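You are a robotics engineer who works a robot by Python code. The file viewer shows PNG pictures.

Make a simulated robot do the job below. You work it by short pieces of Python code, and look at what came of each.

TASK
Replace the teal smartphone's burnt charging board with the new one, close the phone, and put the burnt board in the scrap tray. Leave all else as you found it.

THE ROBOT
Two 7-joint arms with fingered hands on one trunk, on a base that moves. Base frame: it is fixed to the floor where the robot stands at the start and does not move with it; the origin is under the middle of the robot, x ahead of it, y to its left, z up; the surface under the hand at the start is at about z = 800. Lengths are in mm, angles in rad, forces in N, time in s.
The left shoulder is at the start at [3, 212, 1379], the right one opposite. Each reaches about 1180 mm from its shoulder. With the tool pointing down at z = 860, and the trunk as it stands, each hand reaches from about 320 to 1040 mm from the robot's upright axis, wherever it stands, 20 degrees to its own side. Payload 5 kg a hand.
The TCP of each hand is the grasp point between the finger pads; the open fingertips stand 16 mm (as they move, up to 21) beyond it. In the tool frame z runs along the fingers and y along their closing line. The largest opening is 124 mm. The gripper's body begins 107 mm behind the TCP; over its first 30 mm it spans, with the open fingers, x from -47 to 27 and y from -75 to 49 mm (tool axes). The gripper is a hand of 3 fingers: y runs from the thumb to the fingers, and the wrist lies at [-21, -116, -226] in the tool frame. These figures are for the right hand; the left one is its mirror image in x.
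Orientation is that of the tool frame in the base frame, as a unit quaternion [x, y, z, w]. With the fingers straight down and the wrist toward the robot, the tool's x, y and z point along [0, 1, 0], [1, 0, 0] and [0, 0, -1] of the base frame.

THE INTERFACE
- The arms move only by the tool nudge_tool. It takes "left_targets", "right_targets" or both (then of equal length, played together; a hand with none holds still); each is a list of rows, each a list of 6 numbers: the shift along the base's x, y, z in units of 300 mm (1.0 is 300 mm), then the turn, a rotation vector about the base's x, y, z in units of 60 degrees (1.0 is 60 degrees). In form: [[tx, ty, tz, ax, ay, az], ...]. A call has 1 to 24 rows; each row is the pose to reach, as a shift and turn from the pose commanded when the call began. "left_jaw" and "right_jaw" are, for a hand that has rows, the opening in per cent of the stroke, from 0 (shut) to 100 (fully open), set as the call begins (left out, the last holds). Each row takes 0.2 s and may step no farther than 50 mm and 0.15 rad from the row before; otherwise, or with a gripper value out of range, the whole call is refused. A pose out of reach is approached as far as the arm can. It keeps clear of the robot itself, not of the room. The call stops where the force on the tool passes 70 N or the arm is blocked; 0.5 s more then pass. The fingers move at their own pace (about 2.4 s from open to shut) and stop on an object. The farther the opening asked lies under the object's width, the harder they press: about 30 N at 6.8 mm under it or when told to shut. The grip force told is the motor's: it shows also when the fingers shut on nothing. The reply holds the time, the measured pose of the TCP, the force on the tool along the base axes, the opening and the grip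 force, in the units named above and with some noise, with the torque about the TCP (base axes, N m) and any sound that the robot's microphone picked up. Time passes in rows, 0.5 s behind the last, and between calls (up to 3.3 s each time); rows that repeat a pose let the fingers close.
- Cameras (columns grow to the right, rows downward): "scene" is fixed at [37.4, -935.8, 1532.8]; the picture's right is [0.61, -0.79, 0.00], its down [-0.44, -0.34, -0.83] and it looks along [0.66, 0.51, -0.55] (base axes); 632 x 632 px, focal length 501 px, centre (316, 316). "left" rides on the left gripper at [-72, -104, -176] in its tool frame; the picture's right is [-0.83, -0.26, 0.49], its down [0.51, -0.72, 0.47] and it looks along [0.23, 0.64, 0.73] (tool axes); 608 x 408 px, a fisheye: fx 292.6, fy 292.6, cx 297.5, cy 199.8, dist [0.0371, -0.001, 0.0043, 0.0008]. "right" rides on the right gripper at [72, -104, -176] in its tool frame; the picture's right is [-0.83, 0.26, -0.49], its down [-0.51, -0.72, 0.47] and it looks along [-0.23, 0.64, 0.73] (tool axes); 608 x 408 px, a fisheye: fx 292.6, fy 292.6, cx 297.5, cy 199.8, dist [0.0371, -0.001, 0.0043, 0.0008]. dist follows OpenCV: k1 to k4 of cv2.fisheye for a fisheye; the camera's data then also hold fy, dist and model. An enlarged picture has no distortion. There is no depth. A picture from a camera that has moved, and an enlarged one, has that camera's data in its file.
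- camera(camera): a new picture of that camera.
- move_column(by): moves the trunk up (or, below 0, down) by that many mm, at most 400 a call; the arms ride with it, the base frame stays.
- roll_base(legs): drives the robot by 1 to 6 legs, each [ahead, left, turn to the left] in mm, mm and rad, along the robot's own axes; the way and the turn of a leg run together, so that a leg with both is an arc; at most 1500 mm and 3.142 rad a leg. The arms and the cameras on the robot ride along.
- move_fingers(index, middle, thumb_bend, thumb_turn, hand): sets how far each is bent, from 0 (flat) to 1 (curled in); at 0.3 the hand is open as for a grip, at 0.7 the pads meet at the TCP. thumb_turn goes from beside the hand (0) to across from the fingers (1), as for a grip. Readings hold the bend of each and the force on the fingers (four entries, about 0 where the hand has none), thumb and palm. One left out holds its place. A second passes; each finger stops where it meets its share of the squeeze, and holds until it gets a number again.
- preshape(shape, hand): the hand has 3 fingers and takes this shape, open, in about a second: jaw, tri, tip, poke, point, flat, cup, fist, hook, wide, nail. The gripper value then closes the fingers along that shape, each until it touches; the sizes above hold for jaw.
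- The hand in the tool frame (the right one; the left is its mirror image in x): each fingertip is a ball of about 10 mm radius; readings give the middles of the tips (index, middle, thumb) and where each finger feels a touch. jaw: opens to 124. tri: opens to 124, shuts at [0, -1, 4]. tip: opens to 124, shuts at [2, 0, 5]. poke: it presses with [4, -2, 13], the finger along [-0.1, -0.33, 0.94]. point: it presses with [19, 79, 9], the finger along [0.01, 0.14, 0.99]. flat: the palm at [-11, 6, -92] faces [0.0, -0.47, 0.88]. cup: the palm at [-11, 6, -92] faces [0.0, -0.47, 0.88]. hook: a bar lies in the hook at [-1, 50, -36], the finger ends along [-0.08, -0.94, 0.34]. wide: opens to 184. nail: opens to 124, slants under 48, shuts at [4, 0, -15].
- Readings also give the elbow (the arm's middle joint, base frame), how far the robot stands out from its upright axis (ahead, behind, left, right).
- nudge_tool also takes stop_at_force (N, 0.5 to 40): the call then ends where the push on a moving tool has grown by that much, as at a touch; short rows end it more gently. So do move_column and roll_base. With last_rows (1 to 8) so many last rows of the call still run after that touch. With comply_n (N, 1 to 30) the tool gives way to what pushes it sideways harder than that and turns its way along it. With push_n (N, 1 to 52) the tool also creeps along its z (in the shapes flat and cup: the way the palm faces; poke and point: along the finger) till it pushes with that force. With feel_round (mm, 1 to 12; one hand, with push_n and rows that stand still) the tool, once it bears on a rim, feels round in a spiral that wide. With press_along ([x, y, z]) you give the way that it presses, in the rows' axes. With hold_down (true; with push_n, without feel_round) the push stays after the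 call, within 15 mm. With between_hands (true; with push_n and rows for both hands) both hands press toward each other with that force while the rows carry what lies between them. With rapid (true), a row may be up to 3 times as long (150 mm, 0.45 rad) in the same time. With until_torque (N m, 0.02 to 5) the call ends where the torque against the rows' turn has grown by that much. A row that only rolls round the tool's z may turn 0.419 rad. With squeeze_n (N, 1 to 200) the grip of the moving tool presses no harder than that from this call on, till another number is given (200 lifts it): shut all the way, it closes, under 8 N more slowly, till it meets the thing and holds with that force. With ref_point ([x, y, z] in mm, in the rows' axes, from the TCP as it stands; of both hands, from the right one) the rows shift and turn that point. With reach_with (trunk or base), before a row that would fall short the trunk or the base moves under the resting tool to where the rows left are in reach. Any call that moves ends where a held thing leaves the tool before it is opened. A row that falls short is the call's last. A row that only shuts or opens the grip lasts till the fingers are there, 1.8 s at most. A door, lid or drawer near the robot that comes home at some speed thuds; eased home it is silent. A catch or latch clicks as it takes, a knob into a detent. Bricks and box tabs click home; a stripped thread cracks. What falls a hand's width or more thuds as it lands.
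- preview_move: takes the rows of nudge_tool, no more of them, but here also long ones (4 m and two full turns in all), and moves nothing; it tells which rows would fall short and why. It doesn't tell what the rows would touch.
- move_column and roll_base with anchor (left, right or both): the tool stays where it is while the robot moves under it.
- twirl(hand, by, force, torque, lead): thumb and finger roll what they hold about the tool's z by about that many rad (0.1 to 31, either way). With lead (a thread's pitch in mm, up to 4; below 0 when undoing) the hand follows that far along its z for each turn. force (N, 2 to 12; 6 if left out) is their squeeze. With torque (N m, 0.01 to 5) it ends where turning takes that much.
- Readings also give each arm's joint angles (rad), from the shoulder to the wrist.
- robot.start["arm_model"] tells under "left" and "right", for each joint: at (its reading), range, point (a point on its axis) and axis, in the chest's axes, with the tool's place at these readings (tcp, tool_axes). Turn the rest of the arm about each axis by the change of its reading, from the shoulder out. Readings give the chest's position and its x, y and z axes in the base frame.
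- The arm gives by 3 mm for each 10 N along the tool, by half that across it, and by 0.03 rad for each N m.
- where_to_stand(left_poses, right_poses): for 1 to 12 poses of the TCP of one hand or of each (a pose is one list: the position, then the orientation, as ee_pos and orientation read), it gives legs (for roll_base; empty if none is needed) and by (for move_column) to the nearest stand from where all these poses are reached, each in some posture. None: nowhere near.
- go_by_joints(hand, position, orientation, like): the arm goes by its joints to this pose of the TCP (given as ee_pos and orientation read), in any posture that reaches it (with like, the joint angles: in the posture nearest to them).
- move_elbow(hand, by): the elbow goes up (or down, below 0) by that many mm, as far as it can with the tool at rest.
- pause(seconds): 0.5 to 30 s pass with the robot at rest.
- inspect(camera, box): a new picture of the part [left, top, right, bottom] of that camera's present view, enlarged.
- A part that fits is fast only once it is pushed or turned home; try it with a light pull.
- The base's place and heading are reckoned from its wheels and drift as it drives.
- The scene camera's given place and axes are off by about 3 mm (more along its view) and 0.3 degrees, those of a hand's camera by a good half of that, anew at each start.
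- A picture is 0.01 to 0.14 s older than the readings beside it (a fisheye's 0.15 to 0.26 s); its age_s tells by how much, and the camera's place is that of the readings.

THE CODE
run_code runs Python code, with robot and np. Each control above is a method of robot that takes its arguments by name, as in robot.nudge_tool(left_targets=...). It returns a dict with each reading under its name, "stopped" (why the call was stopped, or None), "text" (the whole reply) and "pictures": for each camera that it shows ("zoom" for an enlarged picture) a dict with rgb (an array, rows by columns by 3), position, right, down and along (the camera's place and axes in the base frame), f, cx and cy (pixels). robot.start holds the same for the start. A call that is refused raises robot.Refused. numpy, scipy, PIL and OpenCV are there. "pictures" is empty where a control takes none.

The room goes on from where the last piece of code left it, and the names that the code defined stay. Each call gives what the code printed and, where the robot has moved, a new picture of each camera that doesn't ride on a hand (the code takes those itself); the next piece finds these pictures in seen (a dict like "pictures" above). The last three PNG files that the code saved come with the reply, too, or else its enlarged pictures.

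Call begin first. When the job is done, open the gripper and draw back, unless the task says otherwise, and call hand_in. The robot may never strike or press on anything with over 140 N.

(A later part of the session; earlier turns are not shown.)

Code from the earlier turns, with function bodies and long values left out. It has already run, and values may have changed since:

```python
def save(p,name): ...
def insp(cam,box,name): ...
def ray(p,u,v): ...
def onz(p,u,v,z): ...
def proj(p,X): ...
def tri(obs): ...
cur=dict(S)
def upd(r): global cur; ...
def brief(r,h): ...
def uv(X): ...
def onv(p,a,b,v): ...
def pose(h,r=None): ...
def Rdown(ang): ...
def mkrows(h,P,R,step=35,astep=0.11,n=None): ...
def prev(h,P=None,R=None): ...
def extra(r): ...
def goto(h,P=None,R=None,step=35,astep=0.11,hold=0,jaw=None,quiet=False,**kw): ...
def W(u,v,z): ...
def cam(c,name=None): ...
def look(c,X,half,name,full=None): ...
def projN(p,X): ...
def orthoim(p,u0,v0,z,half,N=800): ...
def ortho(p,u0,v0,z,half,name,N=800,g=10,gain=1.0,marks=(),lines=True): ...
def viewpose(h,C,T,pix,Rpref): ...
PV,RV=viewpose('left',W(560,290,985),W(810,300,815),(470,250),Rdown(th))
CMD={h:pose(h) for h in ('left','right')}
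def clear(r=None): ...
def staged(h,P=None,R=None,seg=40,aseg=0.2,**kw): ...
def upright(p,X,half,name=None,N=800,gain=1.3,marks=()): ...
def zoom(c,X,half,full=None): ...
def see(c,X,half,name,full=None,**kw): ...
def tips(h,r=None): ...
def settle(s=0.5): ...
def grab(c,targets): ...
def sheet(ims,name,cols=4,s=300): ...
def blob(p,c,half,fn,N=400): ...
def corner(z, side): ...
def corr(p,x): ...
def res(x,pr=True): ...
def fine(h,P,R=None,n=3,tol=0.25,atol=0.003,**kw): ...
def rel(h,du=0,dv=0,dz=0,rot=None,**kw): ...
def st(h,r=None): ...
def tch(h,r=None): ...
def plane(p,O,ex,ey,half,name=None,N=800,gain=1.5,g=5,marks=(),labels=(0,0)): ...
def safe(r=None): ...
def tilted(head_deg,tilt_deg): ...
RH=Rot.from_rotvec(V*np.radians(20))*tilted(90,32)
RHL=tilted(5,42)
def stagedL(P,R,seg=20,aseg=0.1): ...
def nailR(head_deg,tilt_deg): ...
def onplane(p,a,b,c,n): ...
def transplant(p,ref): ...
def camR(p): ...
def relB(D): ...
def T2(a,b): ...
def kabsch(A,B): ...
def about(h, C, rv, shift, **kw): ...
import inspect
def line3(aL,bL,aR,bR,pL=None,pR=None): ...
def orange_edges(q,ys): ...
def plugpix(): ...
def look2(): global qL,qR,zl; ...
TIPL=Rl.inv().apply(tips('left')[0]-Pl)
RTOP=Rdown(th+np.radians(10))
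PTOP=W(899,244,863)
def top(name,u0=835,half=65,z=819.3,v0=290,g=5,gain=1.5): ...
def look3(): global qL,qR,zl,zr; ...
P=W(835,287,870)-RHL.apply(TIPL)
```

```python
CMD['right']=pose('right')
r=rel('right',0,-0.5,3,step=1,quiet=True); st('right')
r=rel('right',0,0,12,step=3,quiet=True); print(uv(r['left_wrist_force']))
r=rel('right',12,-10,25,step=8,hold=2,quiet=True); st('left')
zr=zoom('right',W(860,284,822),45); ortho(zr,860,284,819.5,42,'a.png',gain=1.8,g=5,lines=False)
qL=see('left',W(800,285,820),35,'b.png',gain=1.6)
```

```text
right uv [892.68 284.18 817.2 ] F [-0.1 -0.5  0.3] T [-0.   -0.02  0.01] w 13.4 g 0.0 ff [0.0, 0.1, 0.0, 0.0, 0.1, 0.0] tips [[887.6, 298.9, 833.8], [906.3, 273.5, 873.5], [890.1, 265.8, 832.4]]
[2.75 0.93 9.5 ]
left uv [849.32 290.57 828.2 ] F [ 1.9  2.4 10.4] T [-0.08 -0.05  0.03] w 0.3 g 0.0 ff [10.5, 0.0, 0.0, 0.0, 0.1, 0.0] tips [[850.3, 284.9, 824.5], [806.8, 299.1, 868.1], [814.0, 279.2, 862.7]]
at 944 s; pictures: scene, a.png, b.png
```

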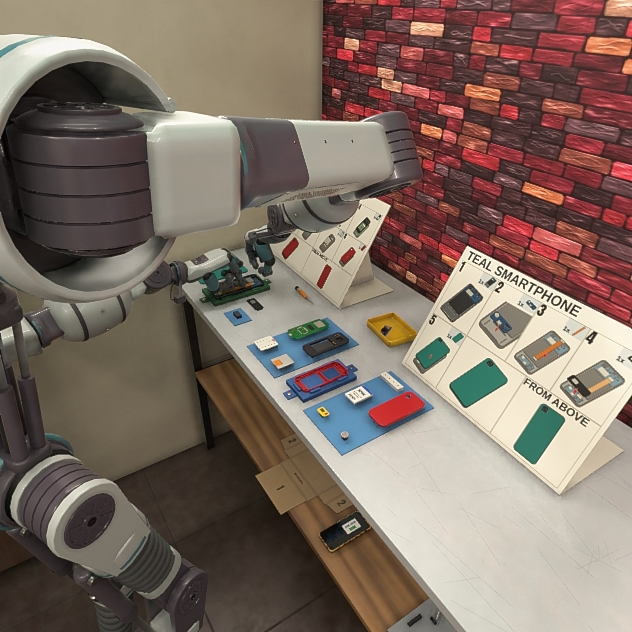

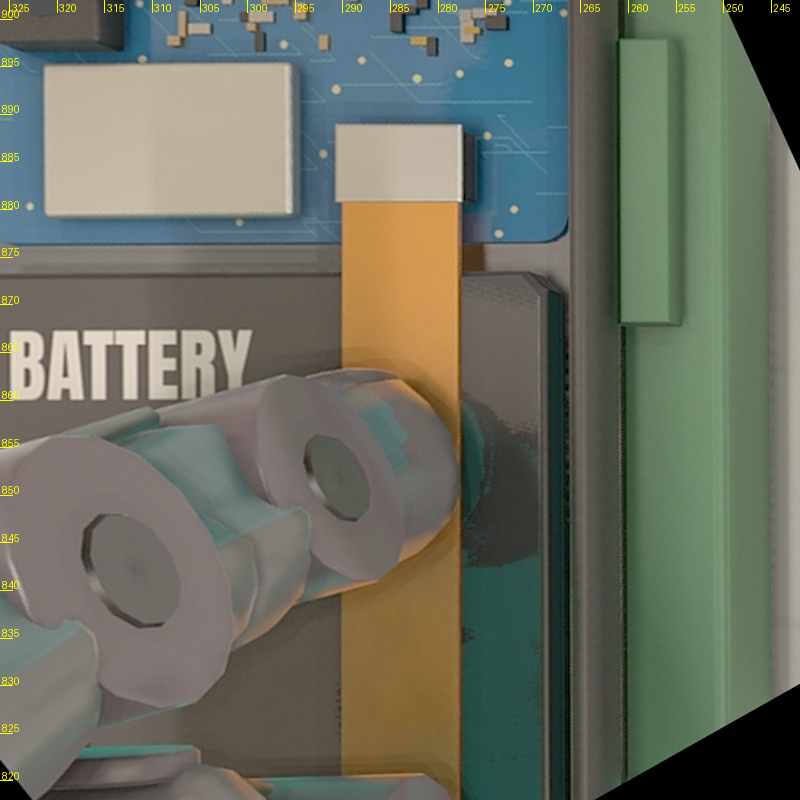

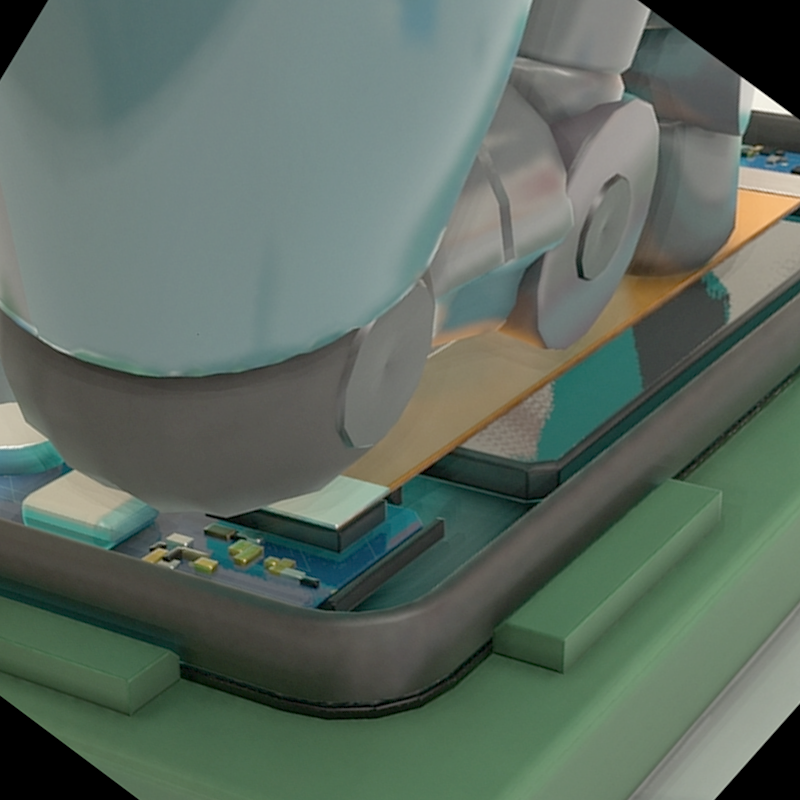

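```python
CMD['left']=pose('left')
rel('left',0,0,9,step=1.5,quiet=True); st('left'); rel('left',-50,15,35,step=12,quiet=True)
stagedL(PV,RV)
staged('right',PTOP,RTOP); settle(0.8)
zt=top('a.png')
qL=see('left',W(822,284,822),38,'b.png',gain=1.7)
```

```text
left uv [847.51 289.99 833.8 ] F [0.6 0.1 1. ] T [-0.03 -0.    0.02] w 0.3 g 0.1 ff [0.0, 0.0, 0.1, 0.0, 0.0, 0.0] tips [[852.0, 286.8, 832.4], [805.3, 298.6, 874.0], [812.4, 278.7, 868.6]]
t=953.5 left pos=[825.9 120.6 918.6] q=[0.723, 0.601, 0.244, 0.237] F=[0.6, 0.8, -0.1] T=[0.0, 0.0, 0.0] w=0.3 g=0.1 stop=None uv [729.95 404.75 918.6 ] elb [102. 179. 950.]
t=961.7 right pos=[927.9 -89.3 862. ] q=[0.771, 0.637, 0.004, -0.002] F=[0.5, 0.3, -0.4] T=[0.02, 0.0, -0.03] w=13.4 g=0.0 stop=None uv [899.56 244.45 862.  ] elb [ 856. -223. 1203.]
at 962 s; pictures: scene, a.png, b.png
```

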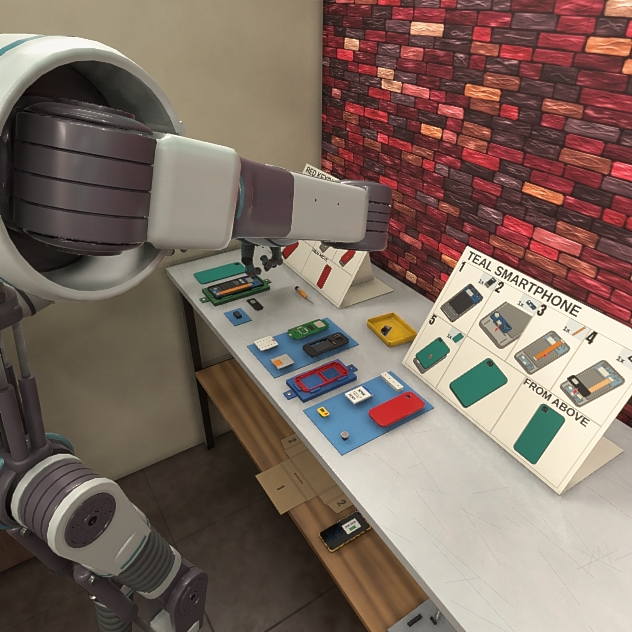

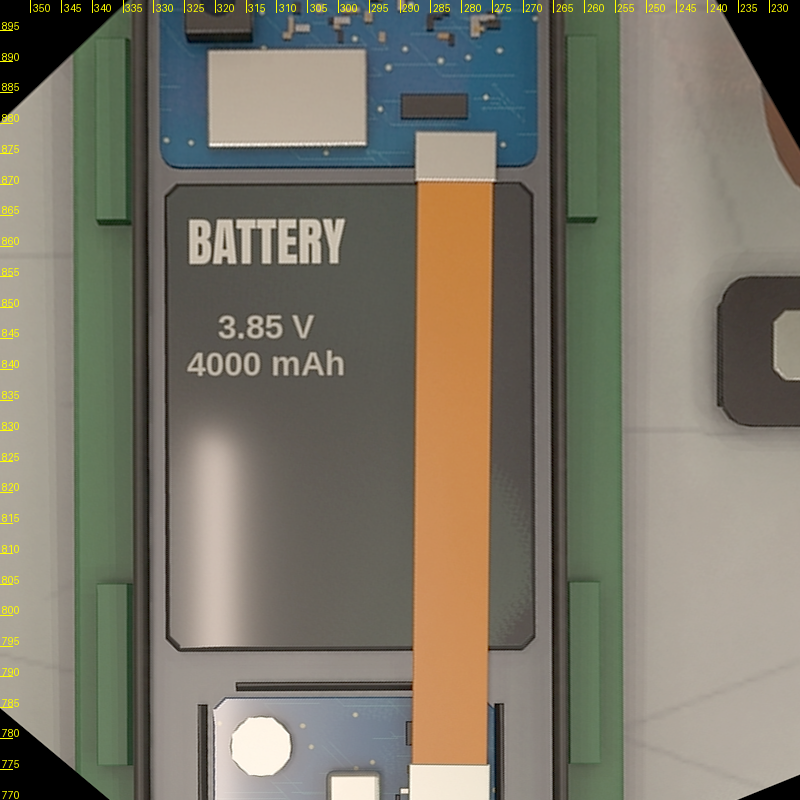

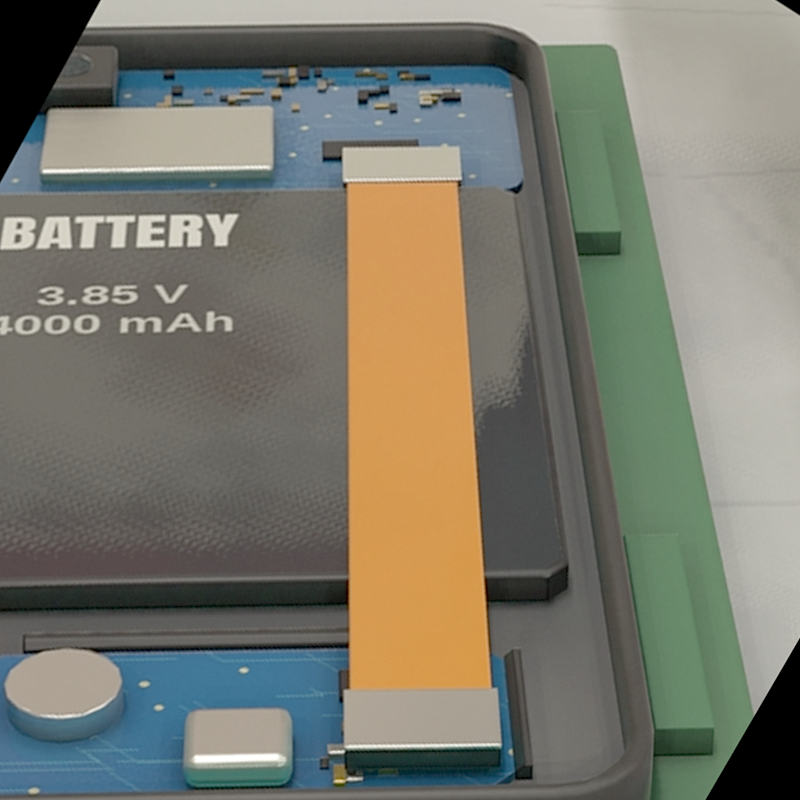

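```python
rel('right',0,0,25,quiet=True)
r=upd(robot.preshape(shape='poke',hand='right')); extra(r)
P=W(826,281.5,850)-RH.apply([4,2.2,3.4])
staged('right',P,RH); settle(0.5)
Pr,Rr=pose('right'); TIPR=Rr.inv().apply(tips('right')[0]-Pr); print(TIPR)
goto('right',W(826,281.5,834)-RH.apply(TIPR),RH,step=5,hold=2,quiet=True); st('right')
qL=see('left',W(822,284,822),38,'a.png',gain=1.7)
qR=see('right',W(790,284,820),30,'b.png',gain=1.7)
```

```text
t=974.9 right pos=[876.2 -34.6 848.7] q=[0.219, 0.923, 0.295, -0.116] F=[1.0, 0.3, 0.9] T=[0.0, 0.01, -0.01] w=0.0 g=0.1 stop=None uv [831.87 277.35 848.7 ] elb [ 857. -338. 1158.]
[5.6 0.9 3.9]
right uv [833.37 278.45 833.4 ] F [-0.6 -1.1  0.5] T [-0.02  0.    0.01] w 0.0 g 0.1 ff [0.0, 0.0, 0.1, 0.0, 0.0, 0.0] tips [[827.1, 281.3, 832.6], [861.6, 245.1, 872.9], [838.6, 249.4, 873.9]]
at 977 s; pictures: scene, a.png, b.png
```

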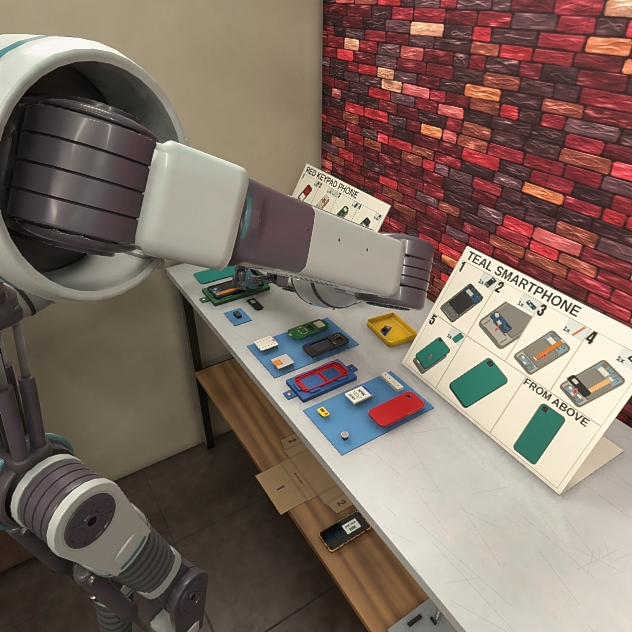

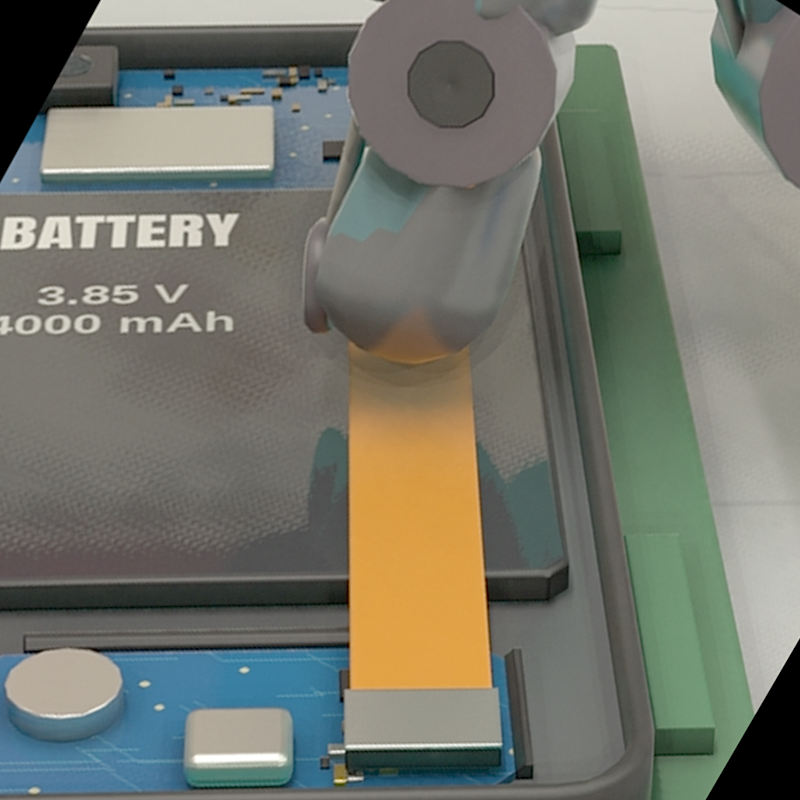

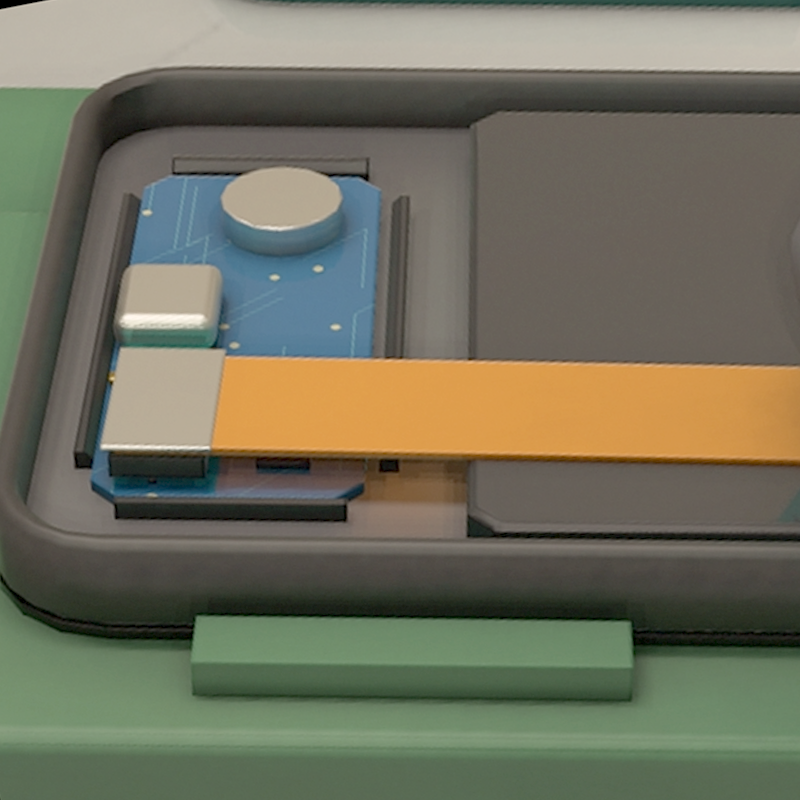

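```python
rel('right',0,0,-2,step=1,quiet=True)
r=goto('right',hold=8,push_n=2.5,press_along=[0,0,-1],quiet=True); st('right'); tch('right')
r=rel('right',3.5,2.5,0,step=0.5,hold=2,push_n=2.5,press_along=[0,0,-1],quiet=True); st('right'); tch('right')
qL=see('left',W(822,284,822),38,'a.png',gain=1.7)
qR=see('right',W(790,284,820),30,'b.png',gain=1.7)
```

```text
right uv [832.52 278.45 828.2 ] F [0.7 1.3 3.8] T [ 0.06 -0.01  0.01] w 0.0 g 0.0 ff [3.4, 0.0, 0.1, 0.1, 0.0, 0.0] tips [[827.5, 282.5, 826.9], [860.7, 245.0, 867.6], [837.7, 249.3, 868.7]]
  touch [[830.7, 286.9, 818.0], None, None] meanF [ 0.07 -0.07  1.59]
right uv [837.69 279.76 827.6 ] F [-0.3  0.3  2.7] T [-0.01 -0.    0.04] w 0.0 g 0.0 ff [1.9, 0.0, 0.0, 0.0, 0.0, 0.0] tips [[831.6, 282.9, 826.1], [866.0, 246.3, 867.0], [843.0, 249.1, 868.5]]
  touch [[832.1, 281.2, 818.5], None, None] meanF [-0.4  -0.05  1.62]
at 983 s; pictures: scene, a.png, b.png
```

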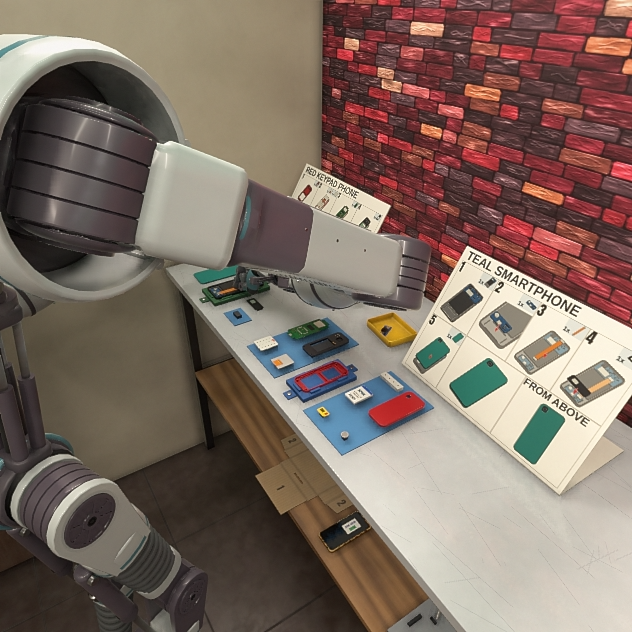

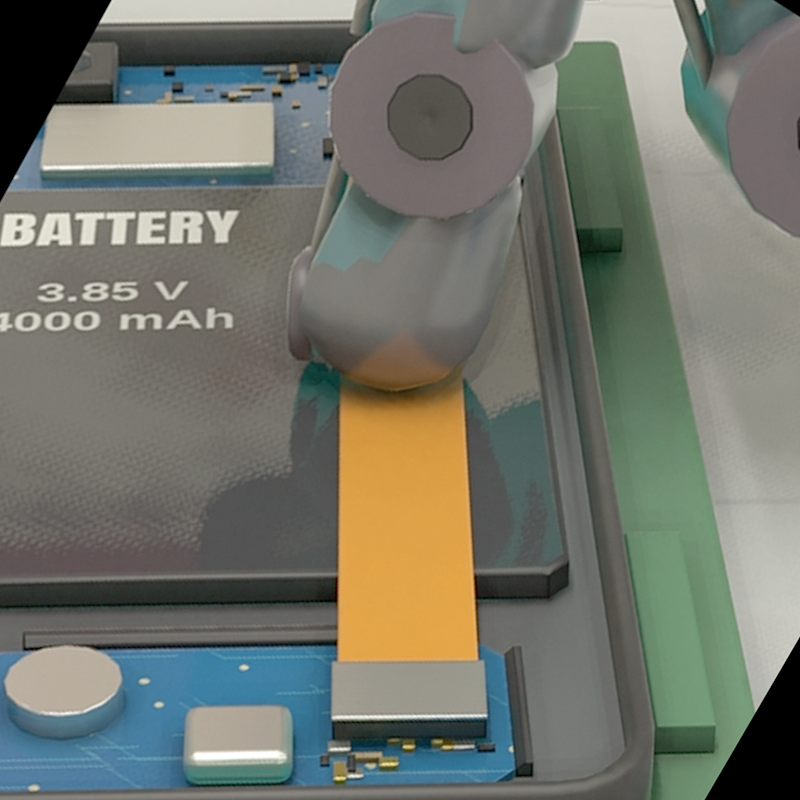

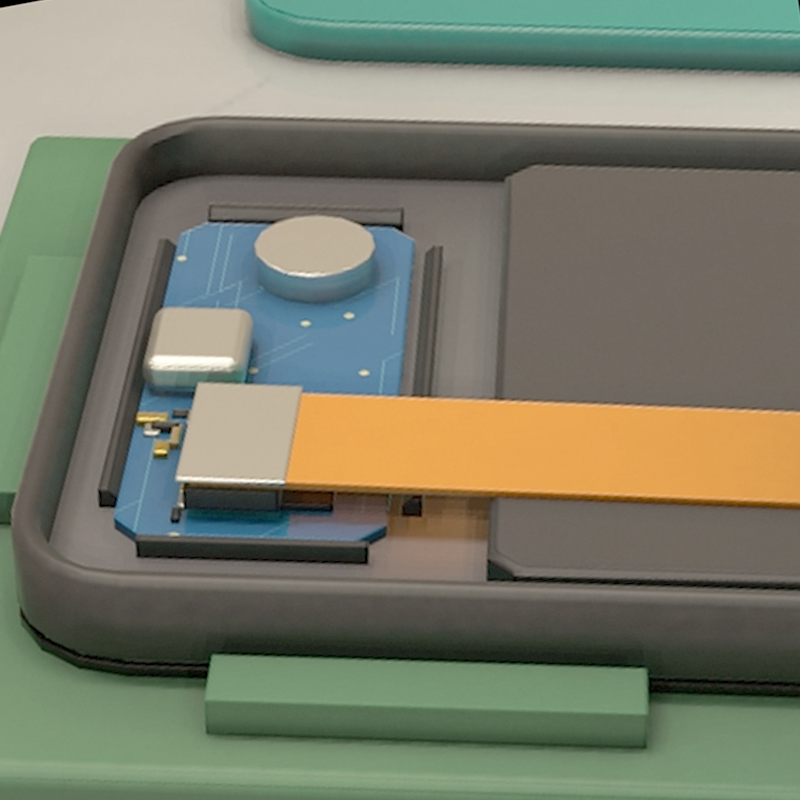

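```python
def ribbon_yaw(q,ys,z=819.6):
    im=q['rgb'].astype(float); o=(im[...,0]-im[...,2]); pts=[]
    for y in ys:
        row=o[y-2:y+3].mean(0); row[:250]=0; row[560:]=0
        thr=0.5*np.percentile(row[row>40],50); idx=np.where(row>thr)[0]; a,b=idx.min(),idx.max()
        xa=a-(row[a]-thr)/(row[a]-row[a-1])+0.5; xb=b+(row[b]-thr)/(row[b]-row[b+1])+0.5
        pts.append(uv(onz(q,(xa+xb)/2,y+.5,z)))
    pts=np.array(pts); k=np.polyfit(pts[:,0],pts[:,1],1)
    print('ribbon yaw',round(np.degrees(k[0]),2),'v at 783/834/885',np.polyval(k,[783,834,885]).round(2)); return k
k=ribbon_yaw(qL,range(420,640,10))
A=uv(onz(qL,568,566,818.7));B=uv(onz(qL,528,200,818.7)); print('battery',A,B,np.degrees((B-A)[1]/(B-A)[0]))
C=tips('right')[0]
about('right',C,W(0,0,np.radians(1.5)),W(-2,1.2,0),step=0.3,astep=0.003,hold=2,push_n=2.5,press_along=[0,0,-1],quiet=True); st('right')
qL=see('left',W(822,284,822),38,'a.png',gain=1.7); k=ribbon_yaw(qL,range(430,640,10))
qR=see('right',W(790,284,820),30,'b.png',gain=1.7)
```

```text
ribbon yaw -0.55 v at 783/834/885 [284.14 283.65 283.16]
battery [798.55 269.49 818.7 ] [868.55 269.16 818.7 ] -0.265836684157508
right uv [833.87 281.1  828.3 ] F [-0.2  0.2  1.7] T [ 0.02 -0.02  0.01] w 0.0 g 0.1 ff [2.1, 0.0, 0.1, 0.0, 0.0, 0.1] tips [[829.6, 283.5, 826.5], [863.0, 248.3, 867.6], [839.6, 251.1, 869.8]]
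ribbon yaw -0.58 v at 783/834/885 [286.13 285.61 285.1 ]
at 985 s; pictures: scene, a.png, b.png
```

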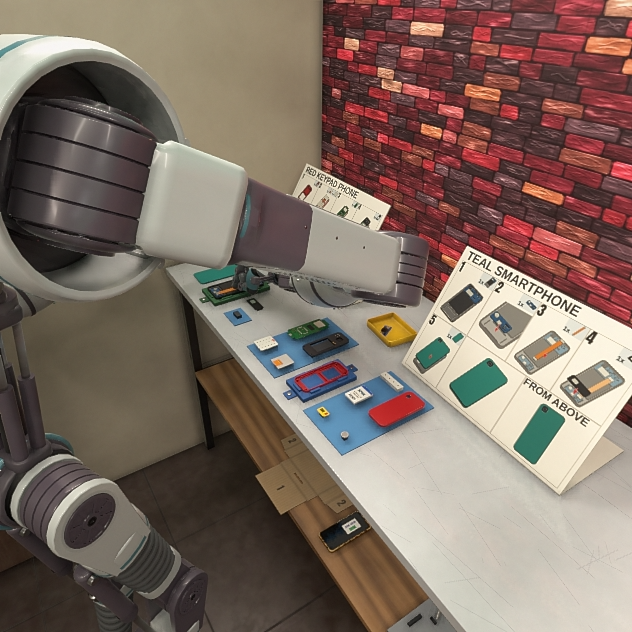

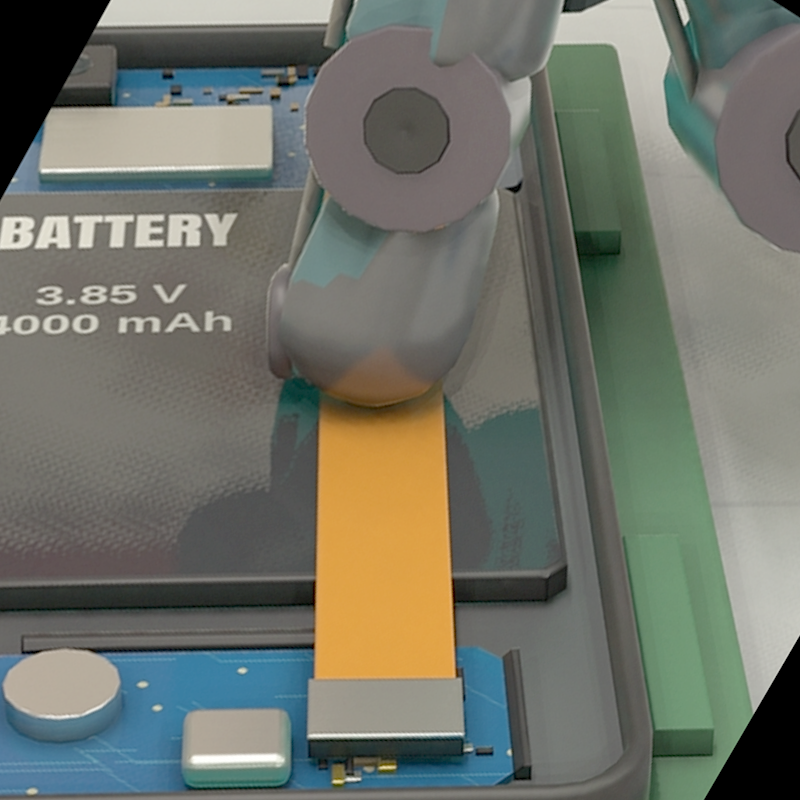

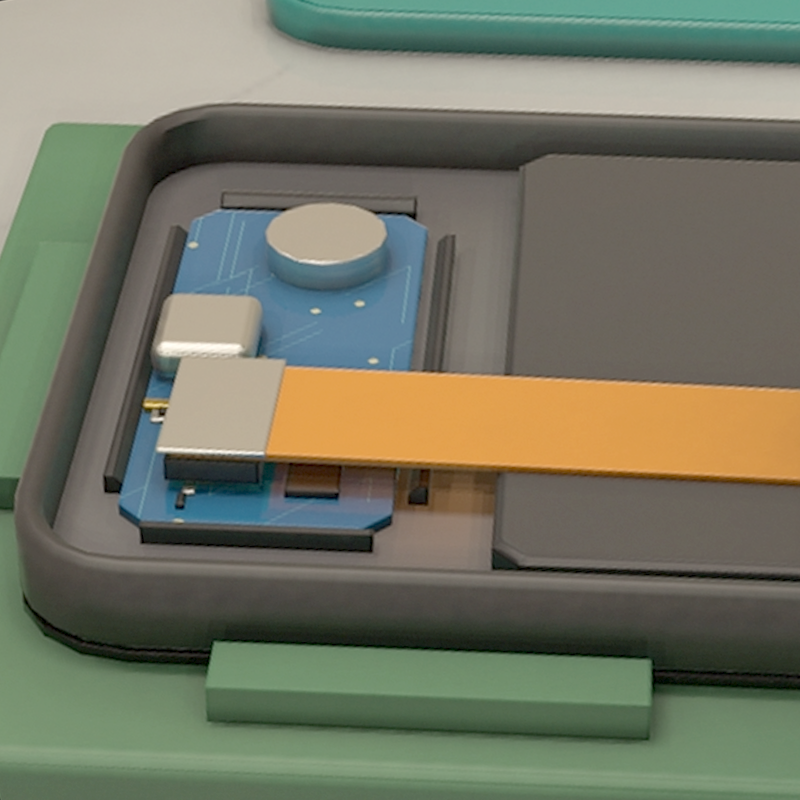

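```python
for i in range(4):
    r=rel('right',2.2,-0.4 if i<3 else 0,0,step=0.4,hold=1,push_n=2.5,press_along=[0,0,-1],quiet=True); st('right')
    if 'heard' in r['text']: break
qL=see('left',W(822,284,822),38,'a.png',gain=1.7); k=ribbon_yaw(qL,range(430,600,10))
qR=see('right',W(790,284,820),30,'b.png',gain=1.7)
```

```text
right uv [835.34 282.3  828.7 ] F [-0.8 -0.8  1.4] T [-0.01  0.02 -0.01] w 0.0 g 0.1 ff [2.1, 0.0, 0.0, 0.1, 0.0, 0.1] tips [[828.9, 283.7, 827.8], [864.5, 249.5, 868.0], [842.6, 252.5, 868.1]]
right uv [837.63 281.34 828.1 ] F [-0.6 -0.6  2.8] T [ 0.03  0.02 -0.01] w 0.0 g 0.0 ff [2.9, 0.0, 0.0, 0.0, 0.0, 0.0] tips [[833.0, 285.8, 828.0], [866.8, 248.5, 867.4], [843.4, 251.6, 868.8]]
right uv [840.8 280.3 829.5] F [-0.3  1.4  3.6] T [ 0.04 -0.    0.  ] w 0.0 g 0.0 ff [3.7, 0.0, 0.0, 0.0, 0.0, 0.1] tips [[835.8, 281.1, 828.9], [869.9, 247.4, 868.8], [846.5, 250.6, 870.2]]
right uv [844.45 280.82 830.4 ] F [0.3 0.1 2. ] T [ 0.04 -0.01 -0.04] w 0.0 g 0.0 ff [2.5, 0.1, 0.1, 0.0, 0.1, 0.0] tips [[837.3, 276.9, 829.9], [873.6, 248.0, 869.7], [850.2, 251.1, 871.1]]
ribbon yaw 0.58 v at 783/834/885 [276.28 276.79 277.3 ]
at 993 s; pictures: scene, a.png, b.png
```

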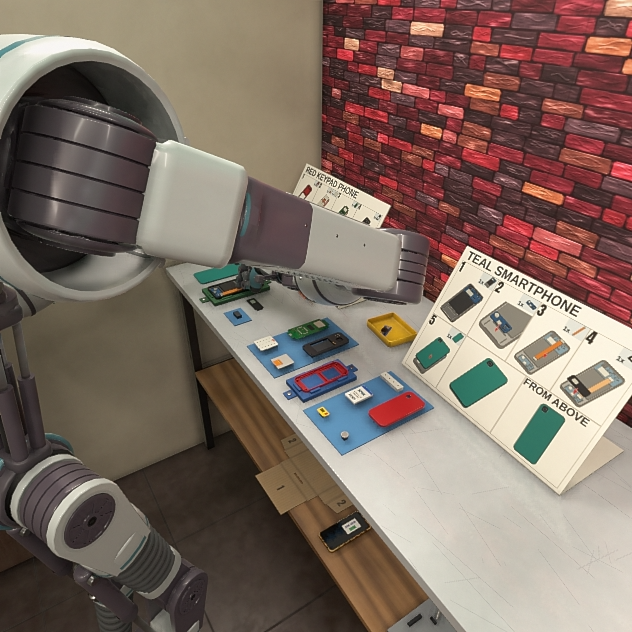

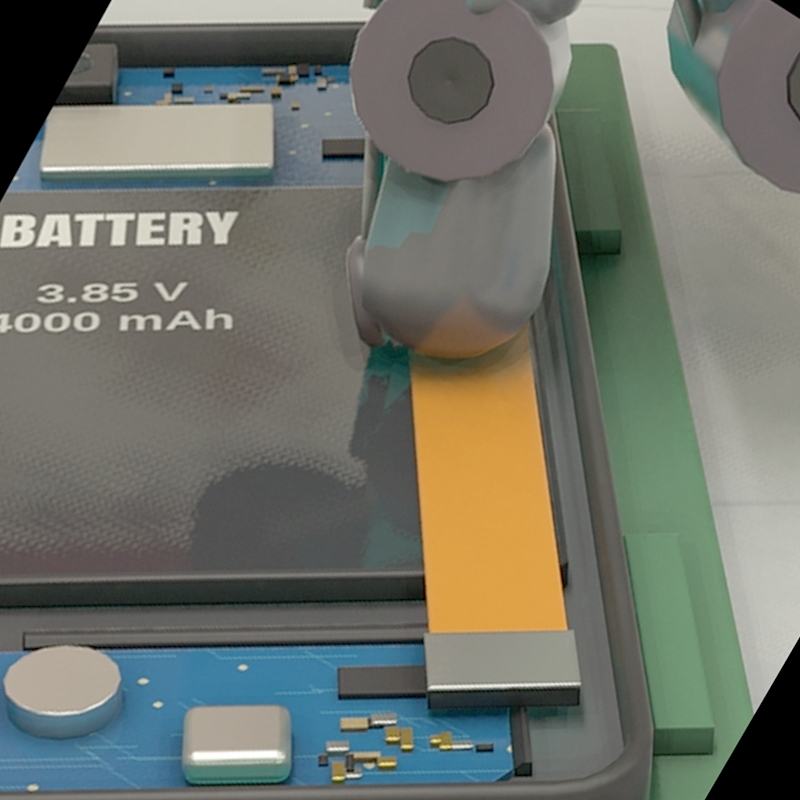

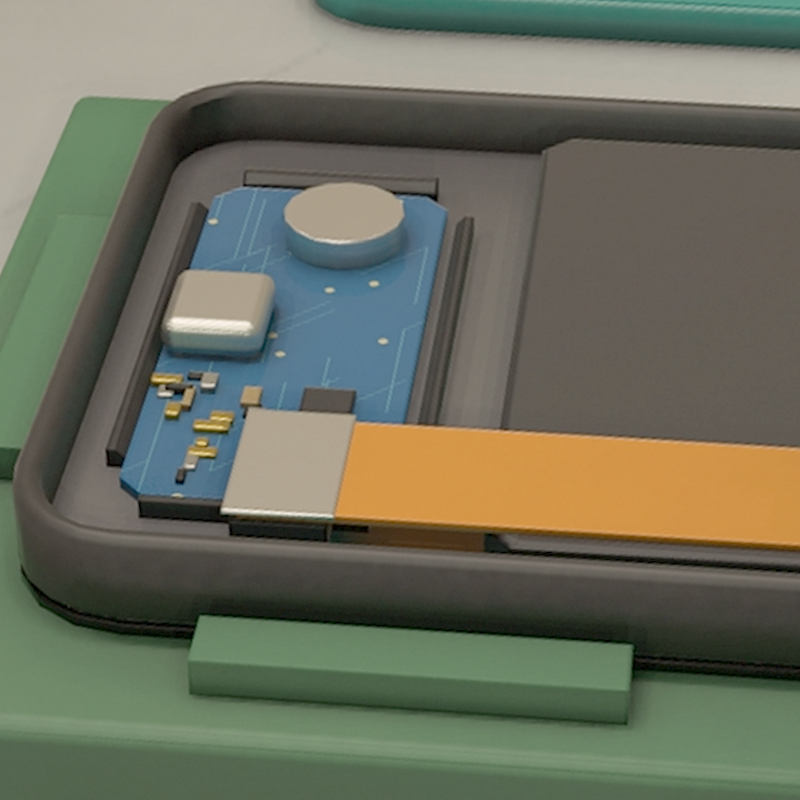

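```python
CMD['right']=pose('right')
rel('right',0,0,8,step=1.5,hold=1,quiet=True); st('right')
goto('right',hold=3,squeeze_n=200,quiet=True)
r=upd(robot.preshape(shape='poke',hand='right')); extra(r); settle(0.5); st('right')
goto('left',hold=1,squeeze_n=200,quiet=True)
qL=see('left',W(822,284,822),38,'a.png',gain=1.7); k=ribbon_yaw(qL,range(430,600,10))
qR=see('right',W(790,284,820),30,'b.png',gain=1.7)
```

```text
right uv [843.66 280.95 836.6 ] F [-0.1 -0.1 -0.3] T [-0.01  0.01 -0.01] w 0.0 g 0.0 ff [0.1, 0.1, 0.0, 0.1, 0.0, 0.0] tips [[838.2, 284.0, 835.5], [872.8, 248.2, 875.9], [848.6, 249.9, 877.1]]
right uv [843.49 281.1  836.5 ] F [ 0.2 -0.2 -0.9] T [0.01 0.04 0.01] w 0.0 g 0.0 ff [0.1, 0.0, 0.0, 0.1, 0.0, 0.0] tips [[838.0, 284.2, 835.4], [872.6, 248.3, 875.8], [848.5, 250.0, 877.0]]
ribbon yaw -1.04 v at 783/834/885 [276.05 275.12 274.19]
at 997 s; pictures: scene, a.png, b.png
```

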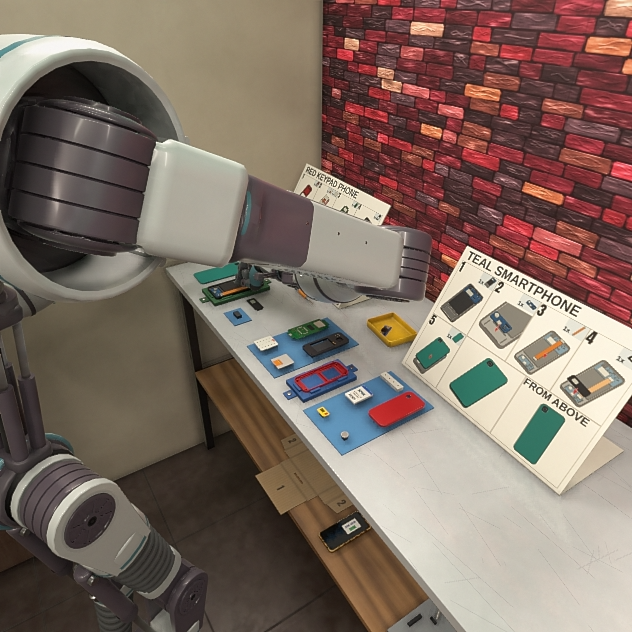

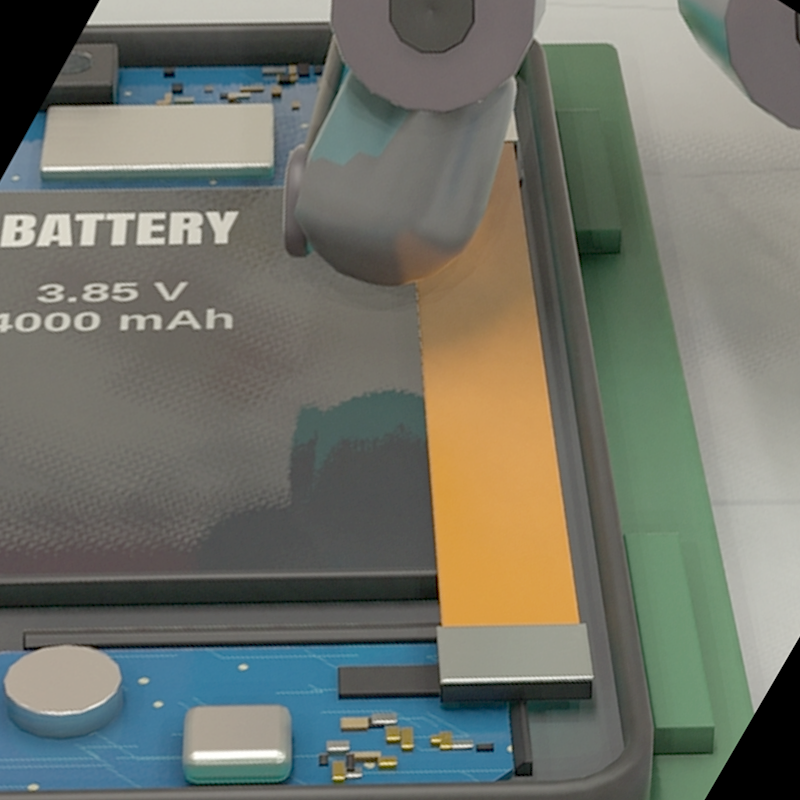

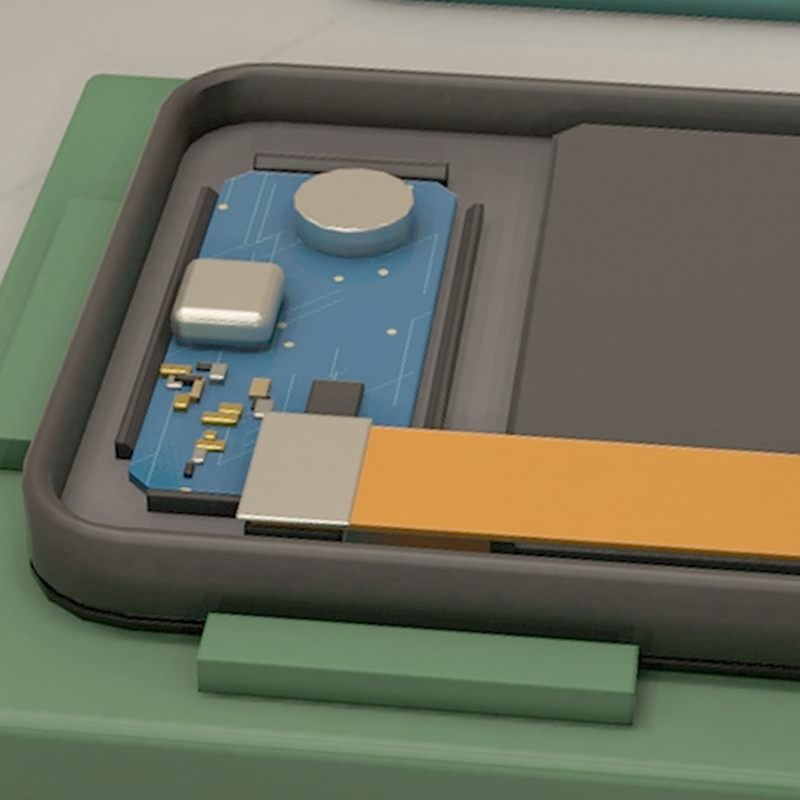

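```python
src=inspect.getsource(ribbon_yaw).replace('row[560:]=0','row[620:]=0'); exec(src)
k=ribbon_yaw(qL,range(330,600,10))
d=W(832,276,831)-tips('right')[0]
rel('right',*uv(d),step=3,hold=2,quiet=True); st('right')
r=goto('right',hold=8,push_n=2.5,press_along=[0,0,-1],quiet=True); st('right'); tch('right')
r=rel('right',0.5,4.5,0,step=0.5,hold=2,push_n=2.5,press_along=[0,0,-1],quiet=True); st('right'); tch('right')
qL=see('left',W(822,284,822),38,'a.png',gain=1.7); k=ribbon_yaw(qL,range(420,600,10))
qR=see('right',W(790,284,820),30,'b.png',gain=1.7)
```

```text
ribbon yaw 0.45 v at 783/834/885 [275.18 275.58 275.98]
right uv [837.11 272.81 832.4 ] F [-0.   0.6 -0.2] T [-0.01 -0.03  0.01] w 0.0 g 0.0 ff [0.1, 0.0, 0.0, 0.0, 0.1, 0.0] tips [[831.6, 275.9, 831.3], [866.2, 240.0, 871.7], [842.1, 241.7, 872.9]]
right uv [838.14 272.34 827.6 ] F [0.7 1.5 3.9] T [0.02 0.04 0.02] w 0.0 g 0.1 ff [3.3, 0.0, 0.0, 0.0, 0.0, 0.1] tips [[833.2, 276.9, 826.4], [867.3, 239.5, 866.9], [843.8, 242.6, 868.2]]
  touch [[836.9, 282.6, 817.3], None, None] meanF [-0.07  0.1   1.44]
right uv [838.03 280.   830.4 ] F [-0.2  2.7  6. ] T [ 0.07 -0.03  0.  ] w 0.0 g 0.1 ff [5.4, 0.1, 0.0, 0.1, 0.0, 0.0] tips [[831.1, 276.9, 828.9], [867.2, 247.2, 869.7], [843.7, 250.3, 871.0]]
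  touch [[835.9, 281.8, 818.7], None, None] meanF [0.34 1.02 3.91]
ribbon yaw 0.13 v at 783/834/885 [273.5  273.62 273.74]
at 1003 s; pictures: scene, a.png, b.png
```

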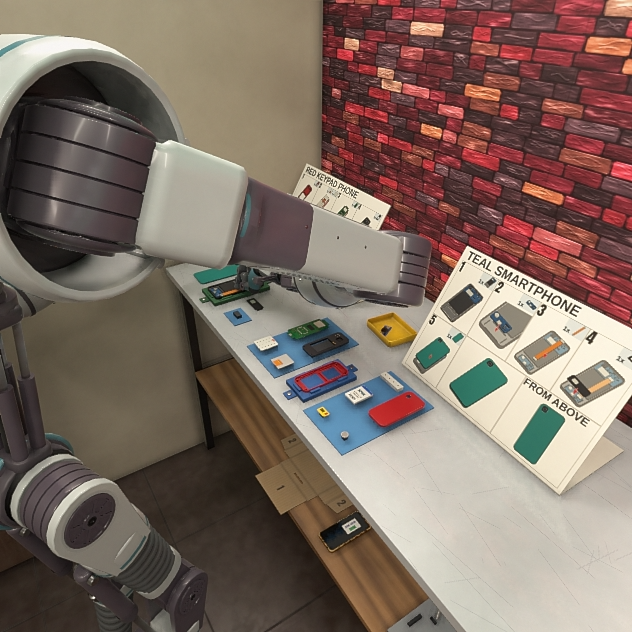

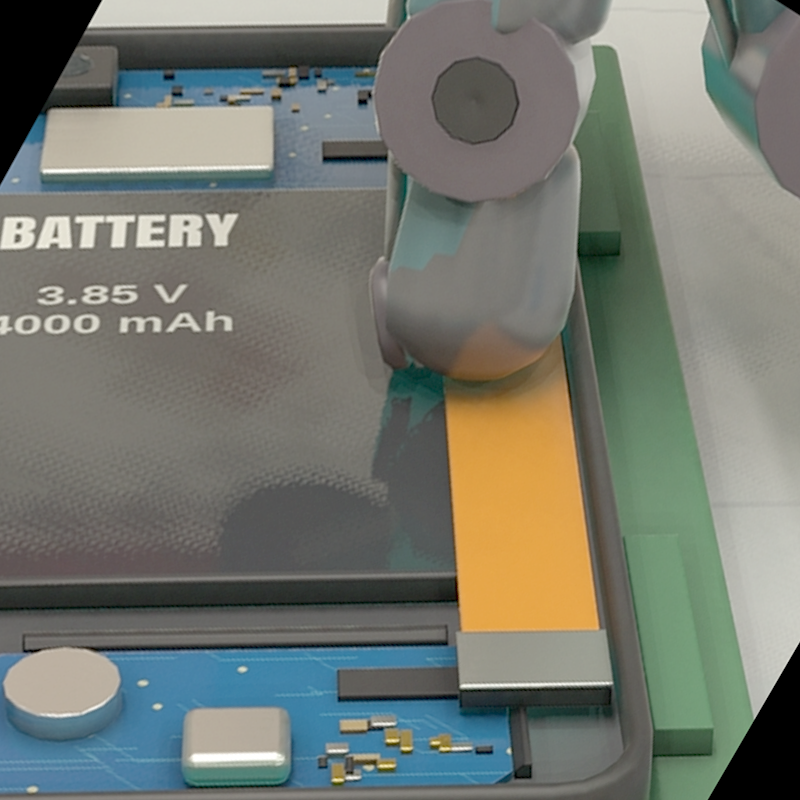

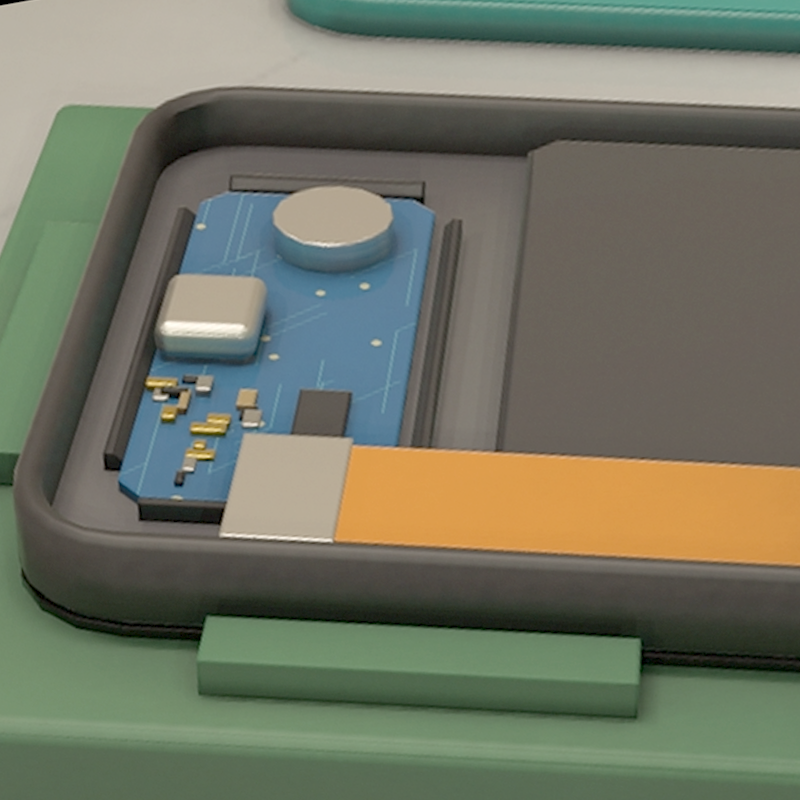

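```python
print([l for l in cur['text'].split('\n') if l.startswith('right_')])
CMD['right']=pose('right')
rel('right',0,0,10,step=2,hold=1,quiet=True); st('right')
print([l for l in cur['text'].split('\n') if l.startswith('right_')])
qL=see('left',W(832,274,850),55,'a.png',gain=1.5)
qL=see('left',W(822,284,822),38,'b.png',gain=1.7); k=ribbon_yaw(qL,range(340,600,10))
```

```text
['right_ee_pos: [882.9, -34.3, 830.4]', 'right_orientation: [0.206, 0.925, 0.296, -0.12]', 'right_wrist_force: [0.8, 2.6, 6.0]', 'right_mean force: [0.68, 0.83, 3.91]', 'right_ft_torque: [0.06, -0.05, 0.0]', 'right_gripper_width: 0.0', 'right_grasp_force: 0.1', 'right_shape: poke', 'right_bend: [0.73, 0.93, 1.0, 1.0]', 'right_finger forces: [5.4, 0.1, 0.0, 0.1, 0.0, 0.0]', 'right_fingertips: [[6.1, -4.5, 1.7], [-13.1, -3.7, -57.3], [9.3, -4.2, -49.6]]', 'right_touch: [[-2.1, -4.6, 10.9], -, -]', 'right_joint angles: [1.157, 0.435, -1.712, 1.318, 0.056, 0.223, 1.396]', 'right_elbow: [682.1, -608.6, 1149.4]']
right uv [838.61 277.33 837.9 ] F [ 0.6 -0.2 -0.1] T [0.   0.   0.03] w 0.0 g 0.1 ff [0.1, 0.1, 0.0, 0.0, 0.0, 0.0] tips [[833.4, 280.6, 836.8], [867.7, 244.6, 877.2], [844.3, 247.7, 878.6]]
['right_ee_pos: [882.5, -37.0, 837.9]', 'right_orientation: [0.207, 0.925, 0.295, -0.12]', 'right_wrist_force: [0.5, -0.4, -0.1]', 'right_ft_torque: [0.0, 0.0, 0.03]', 'right_gripper_width: 0.0', 'right_grasp_force: 0.1', 'right_shape: poke', 'right_bend: [0.71, 0.93, 1.0, 1.0]', 'right_finger forces: [0.1, 0.1, 0.0, 0.0, 0.0, 0.0]', 'right_fingertips: [[4.4, 1.4, 4.2], [-13.1, -3.7, -57.3], [9.3, -4.2, -49.6]]', 'right_joint angles: [1.171, 0.443, -1.721, 1.34, 0.058, 0.209, 1.405]', 'right_elbow: [684.8, -610.6, 1154.2]']
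ribbon yaw 0.42 v at 783/834/885 [273.05 273.42 273.79]
at 1005 s; pictures: scene, a.png, b.png
```

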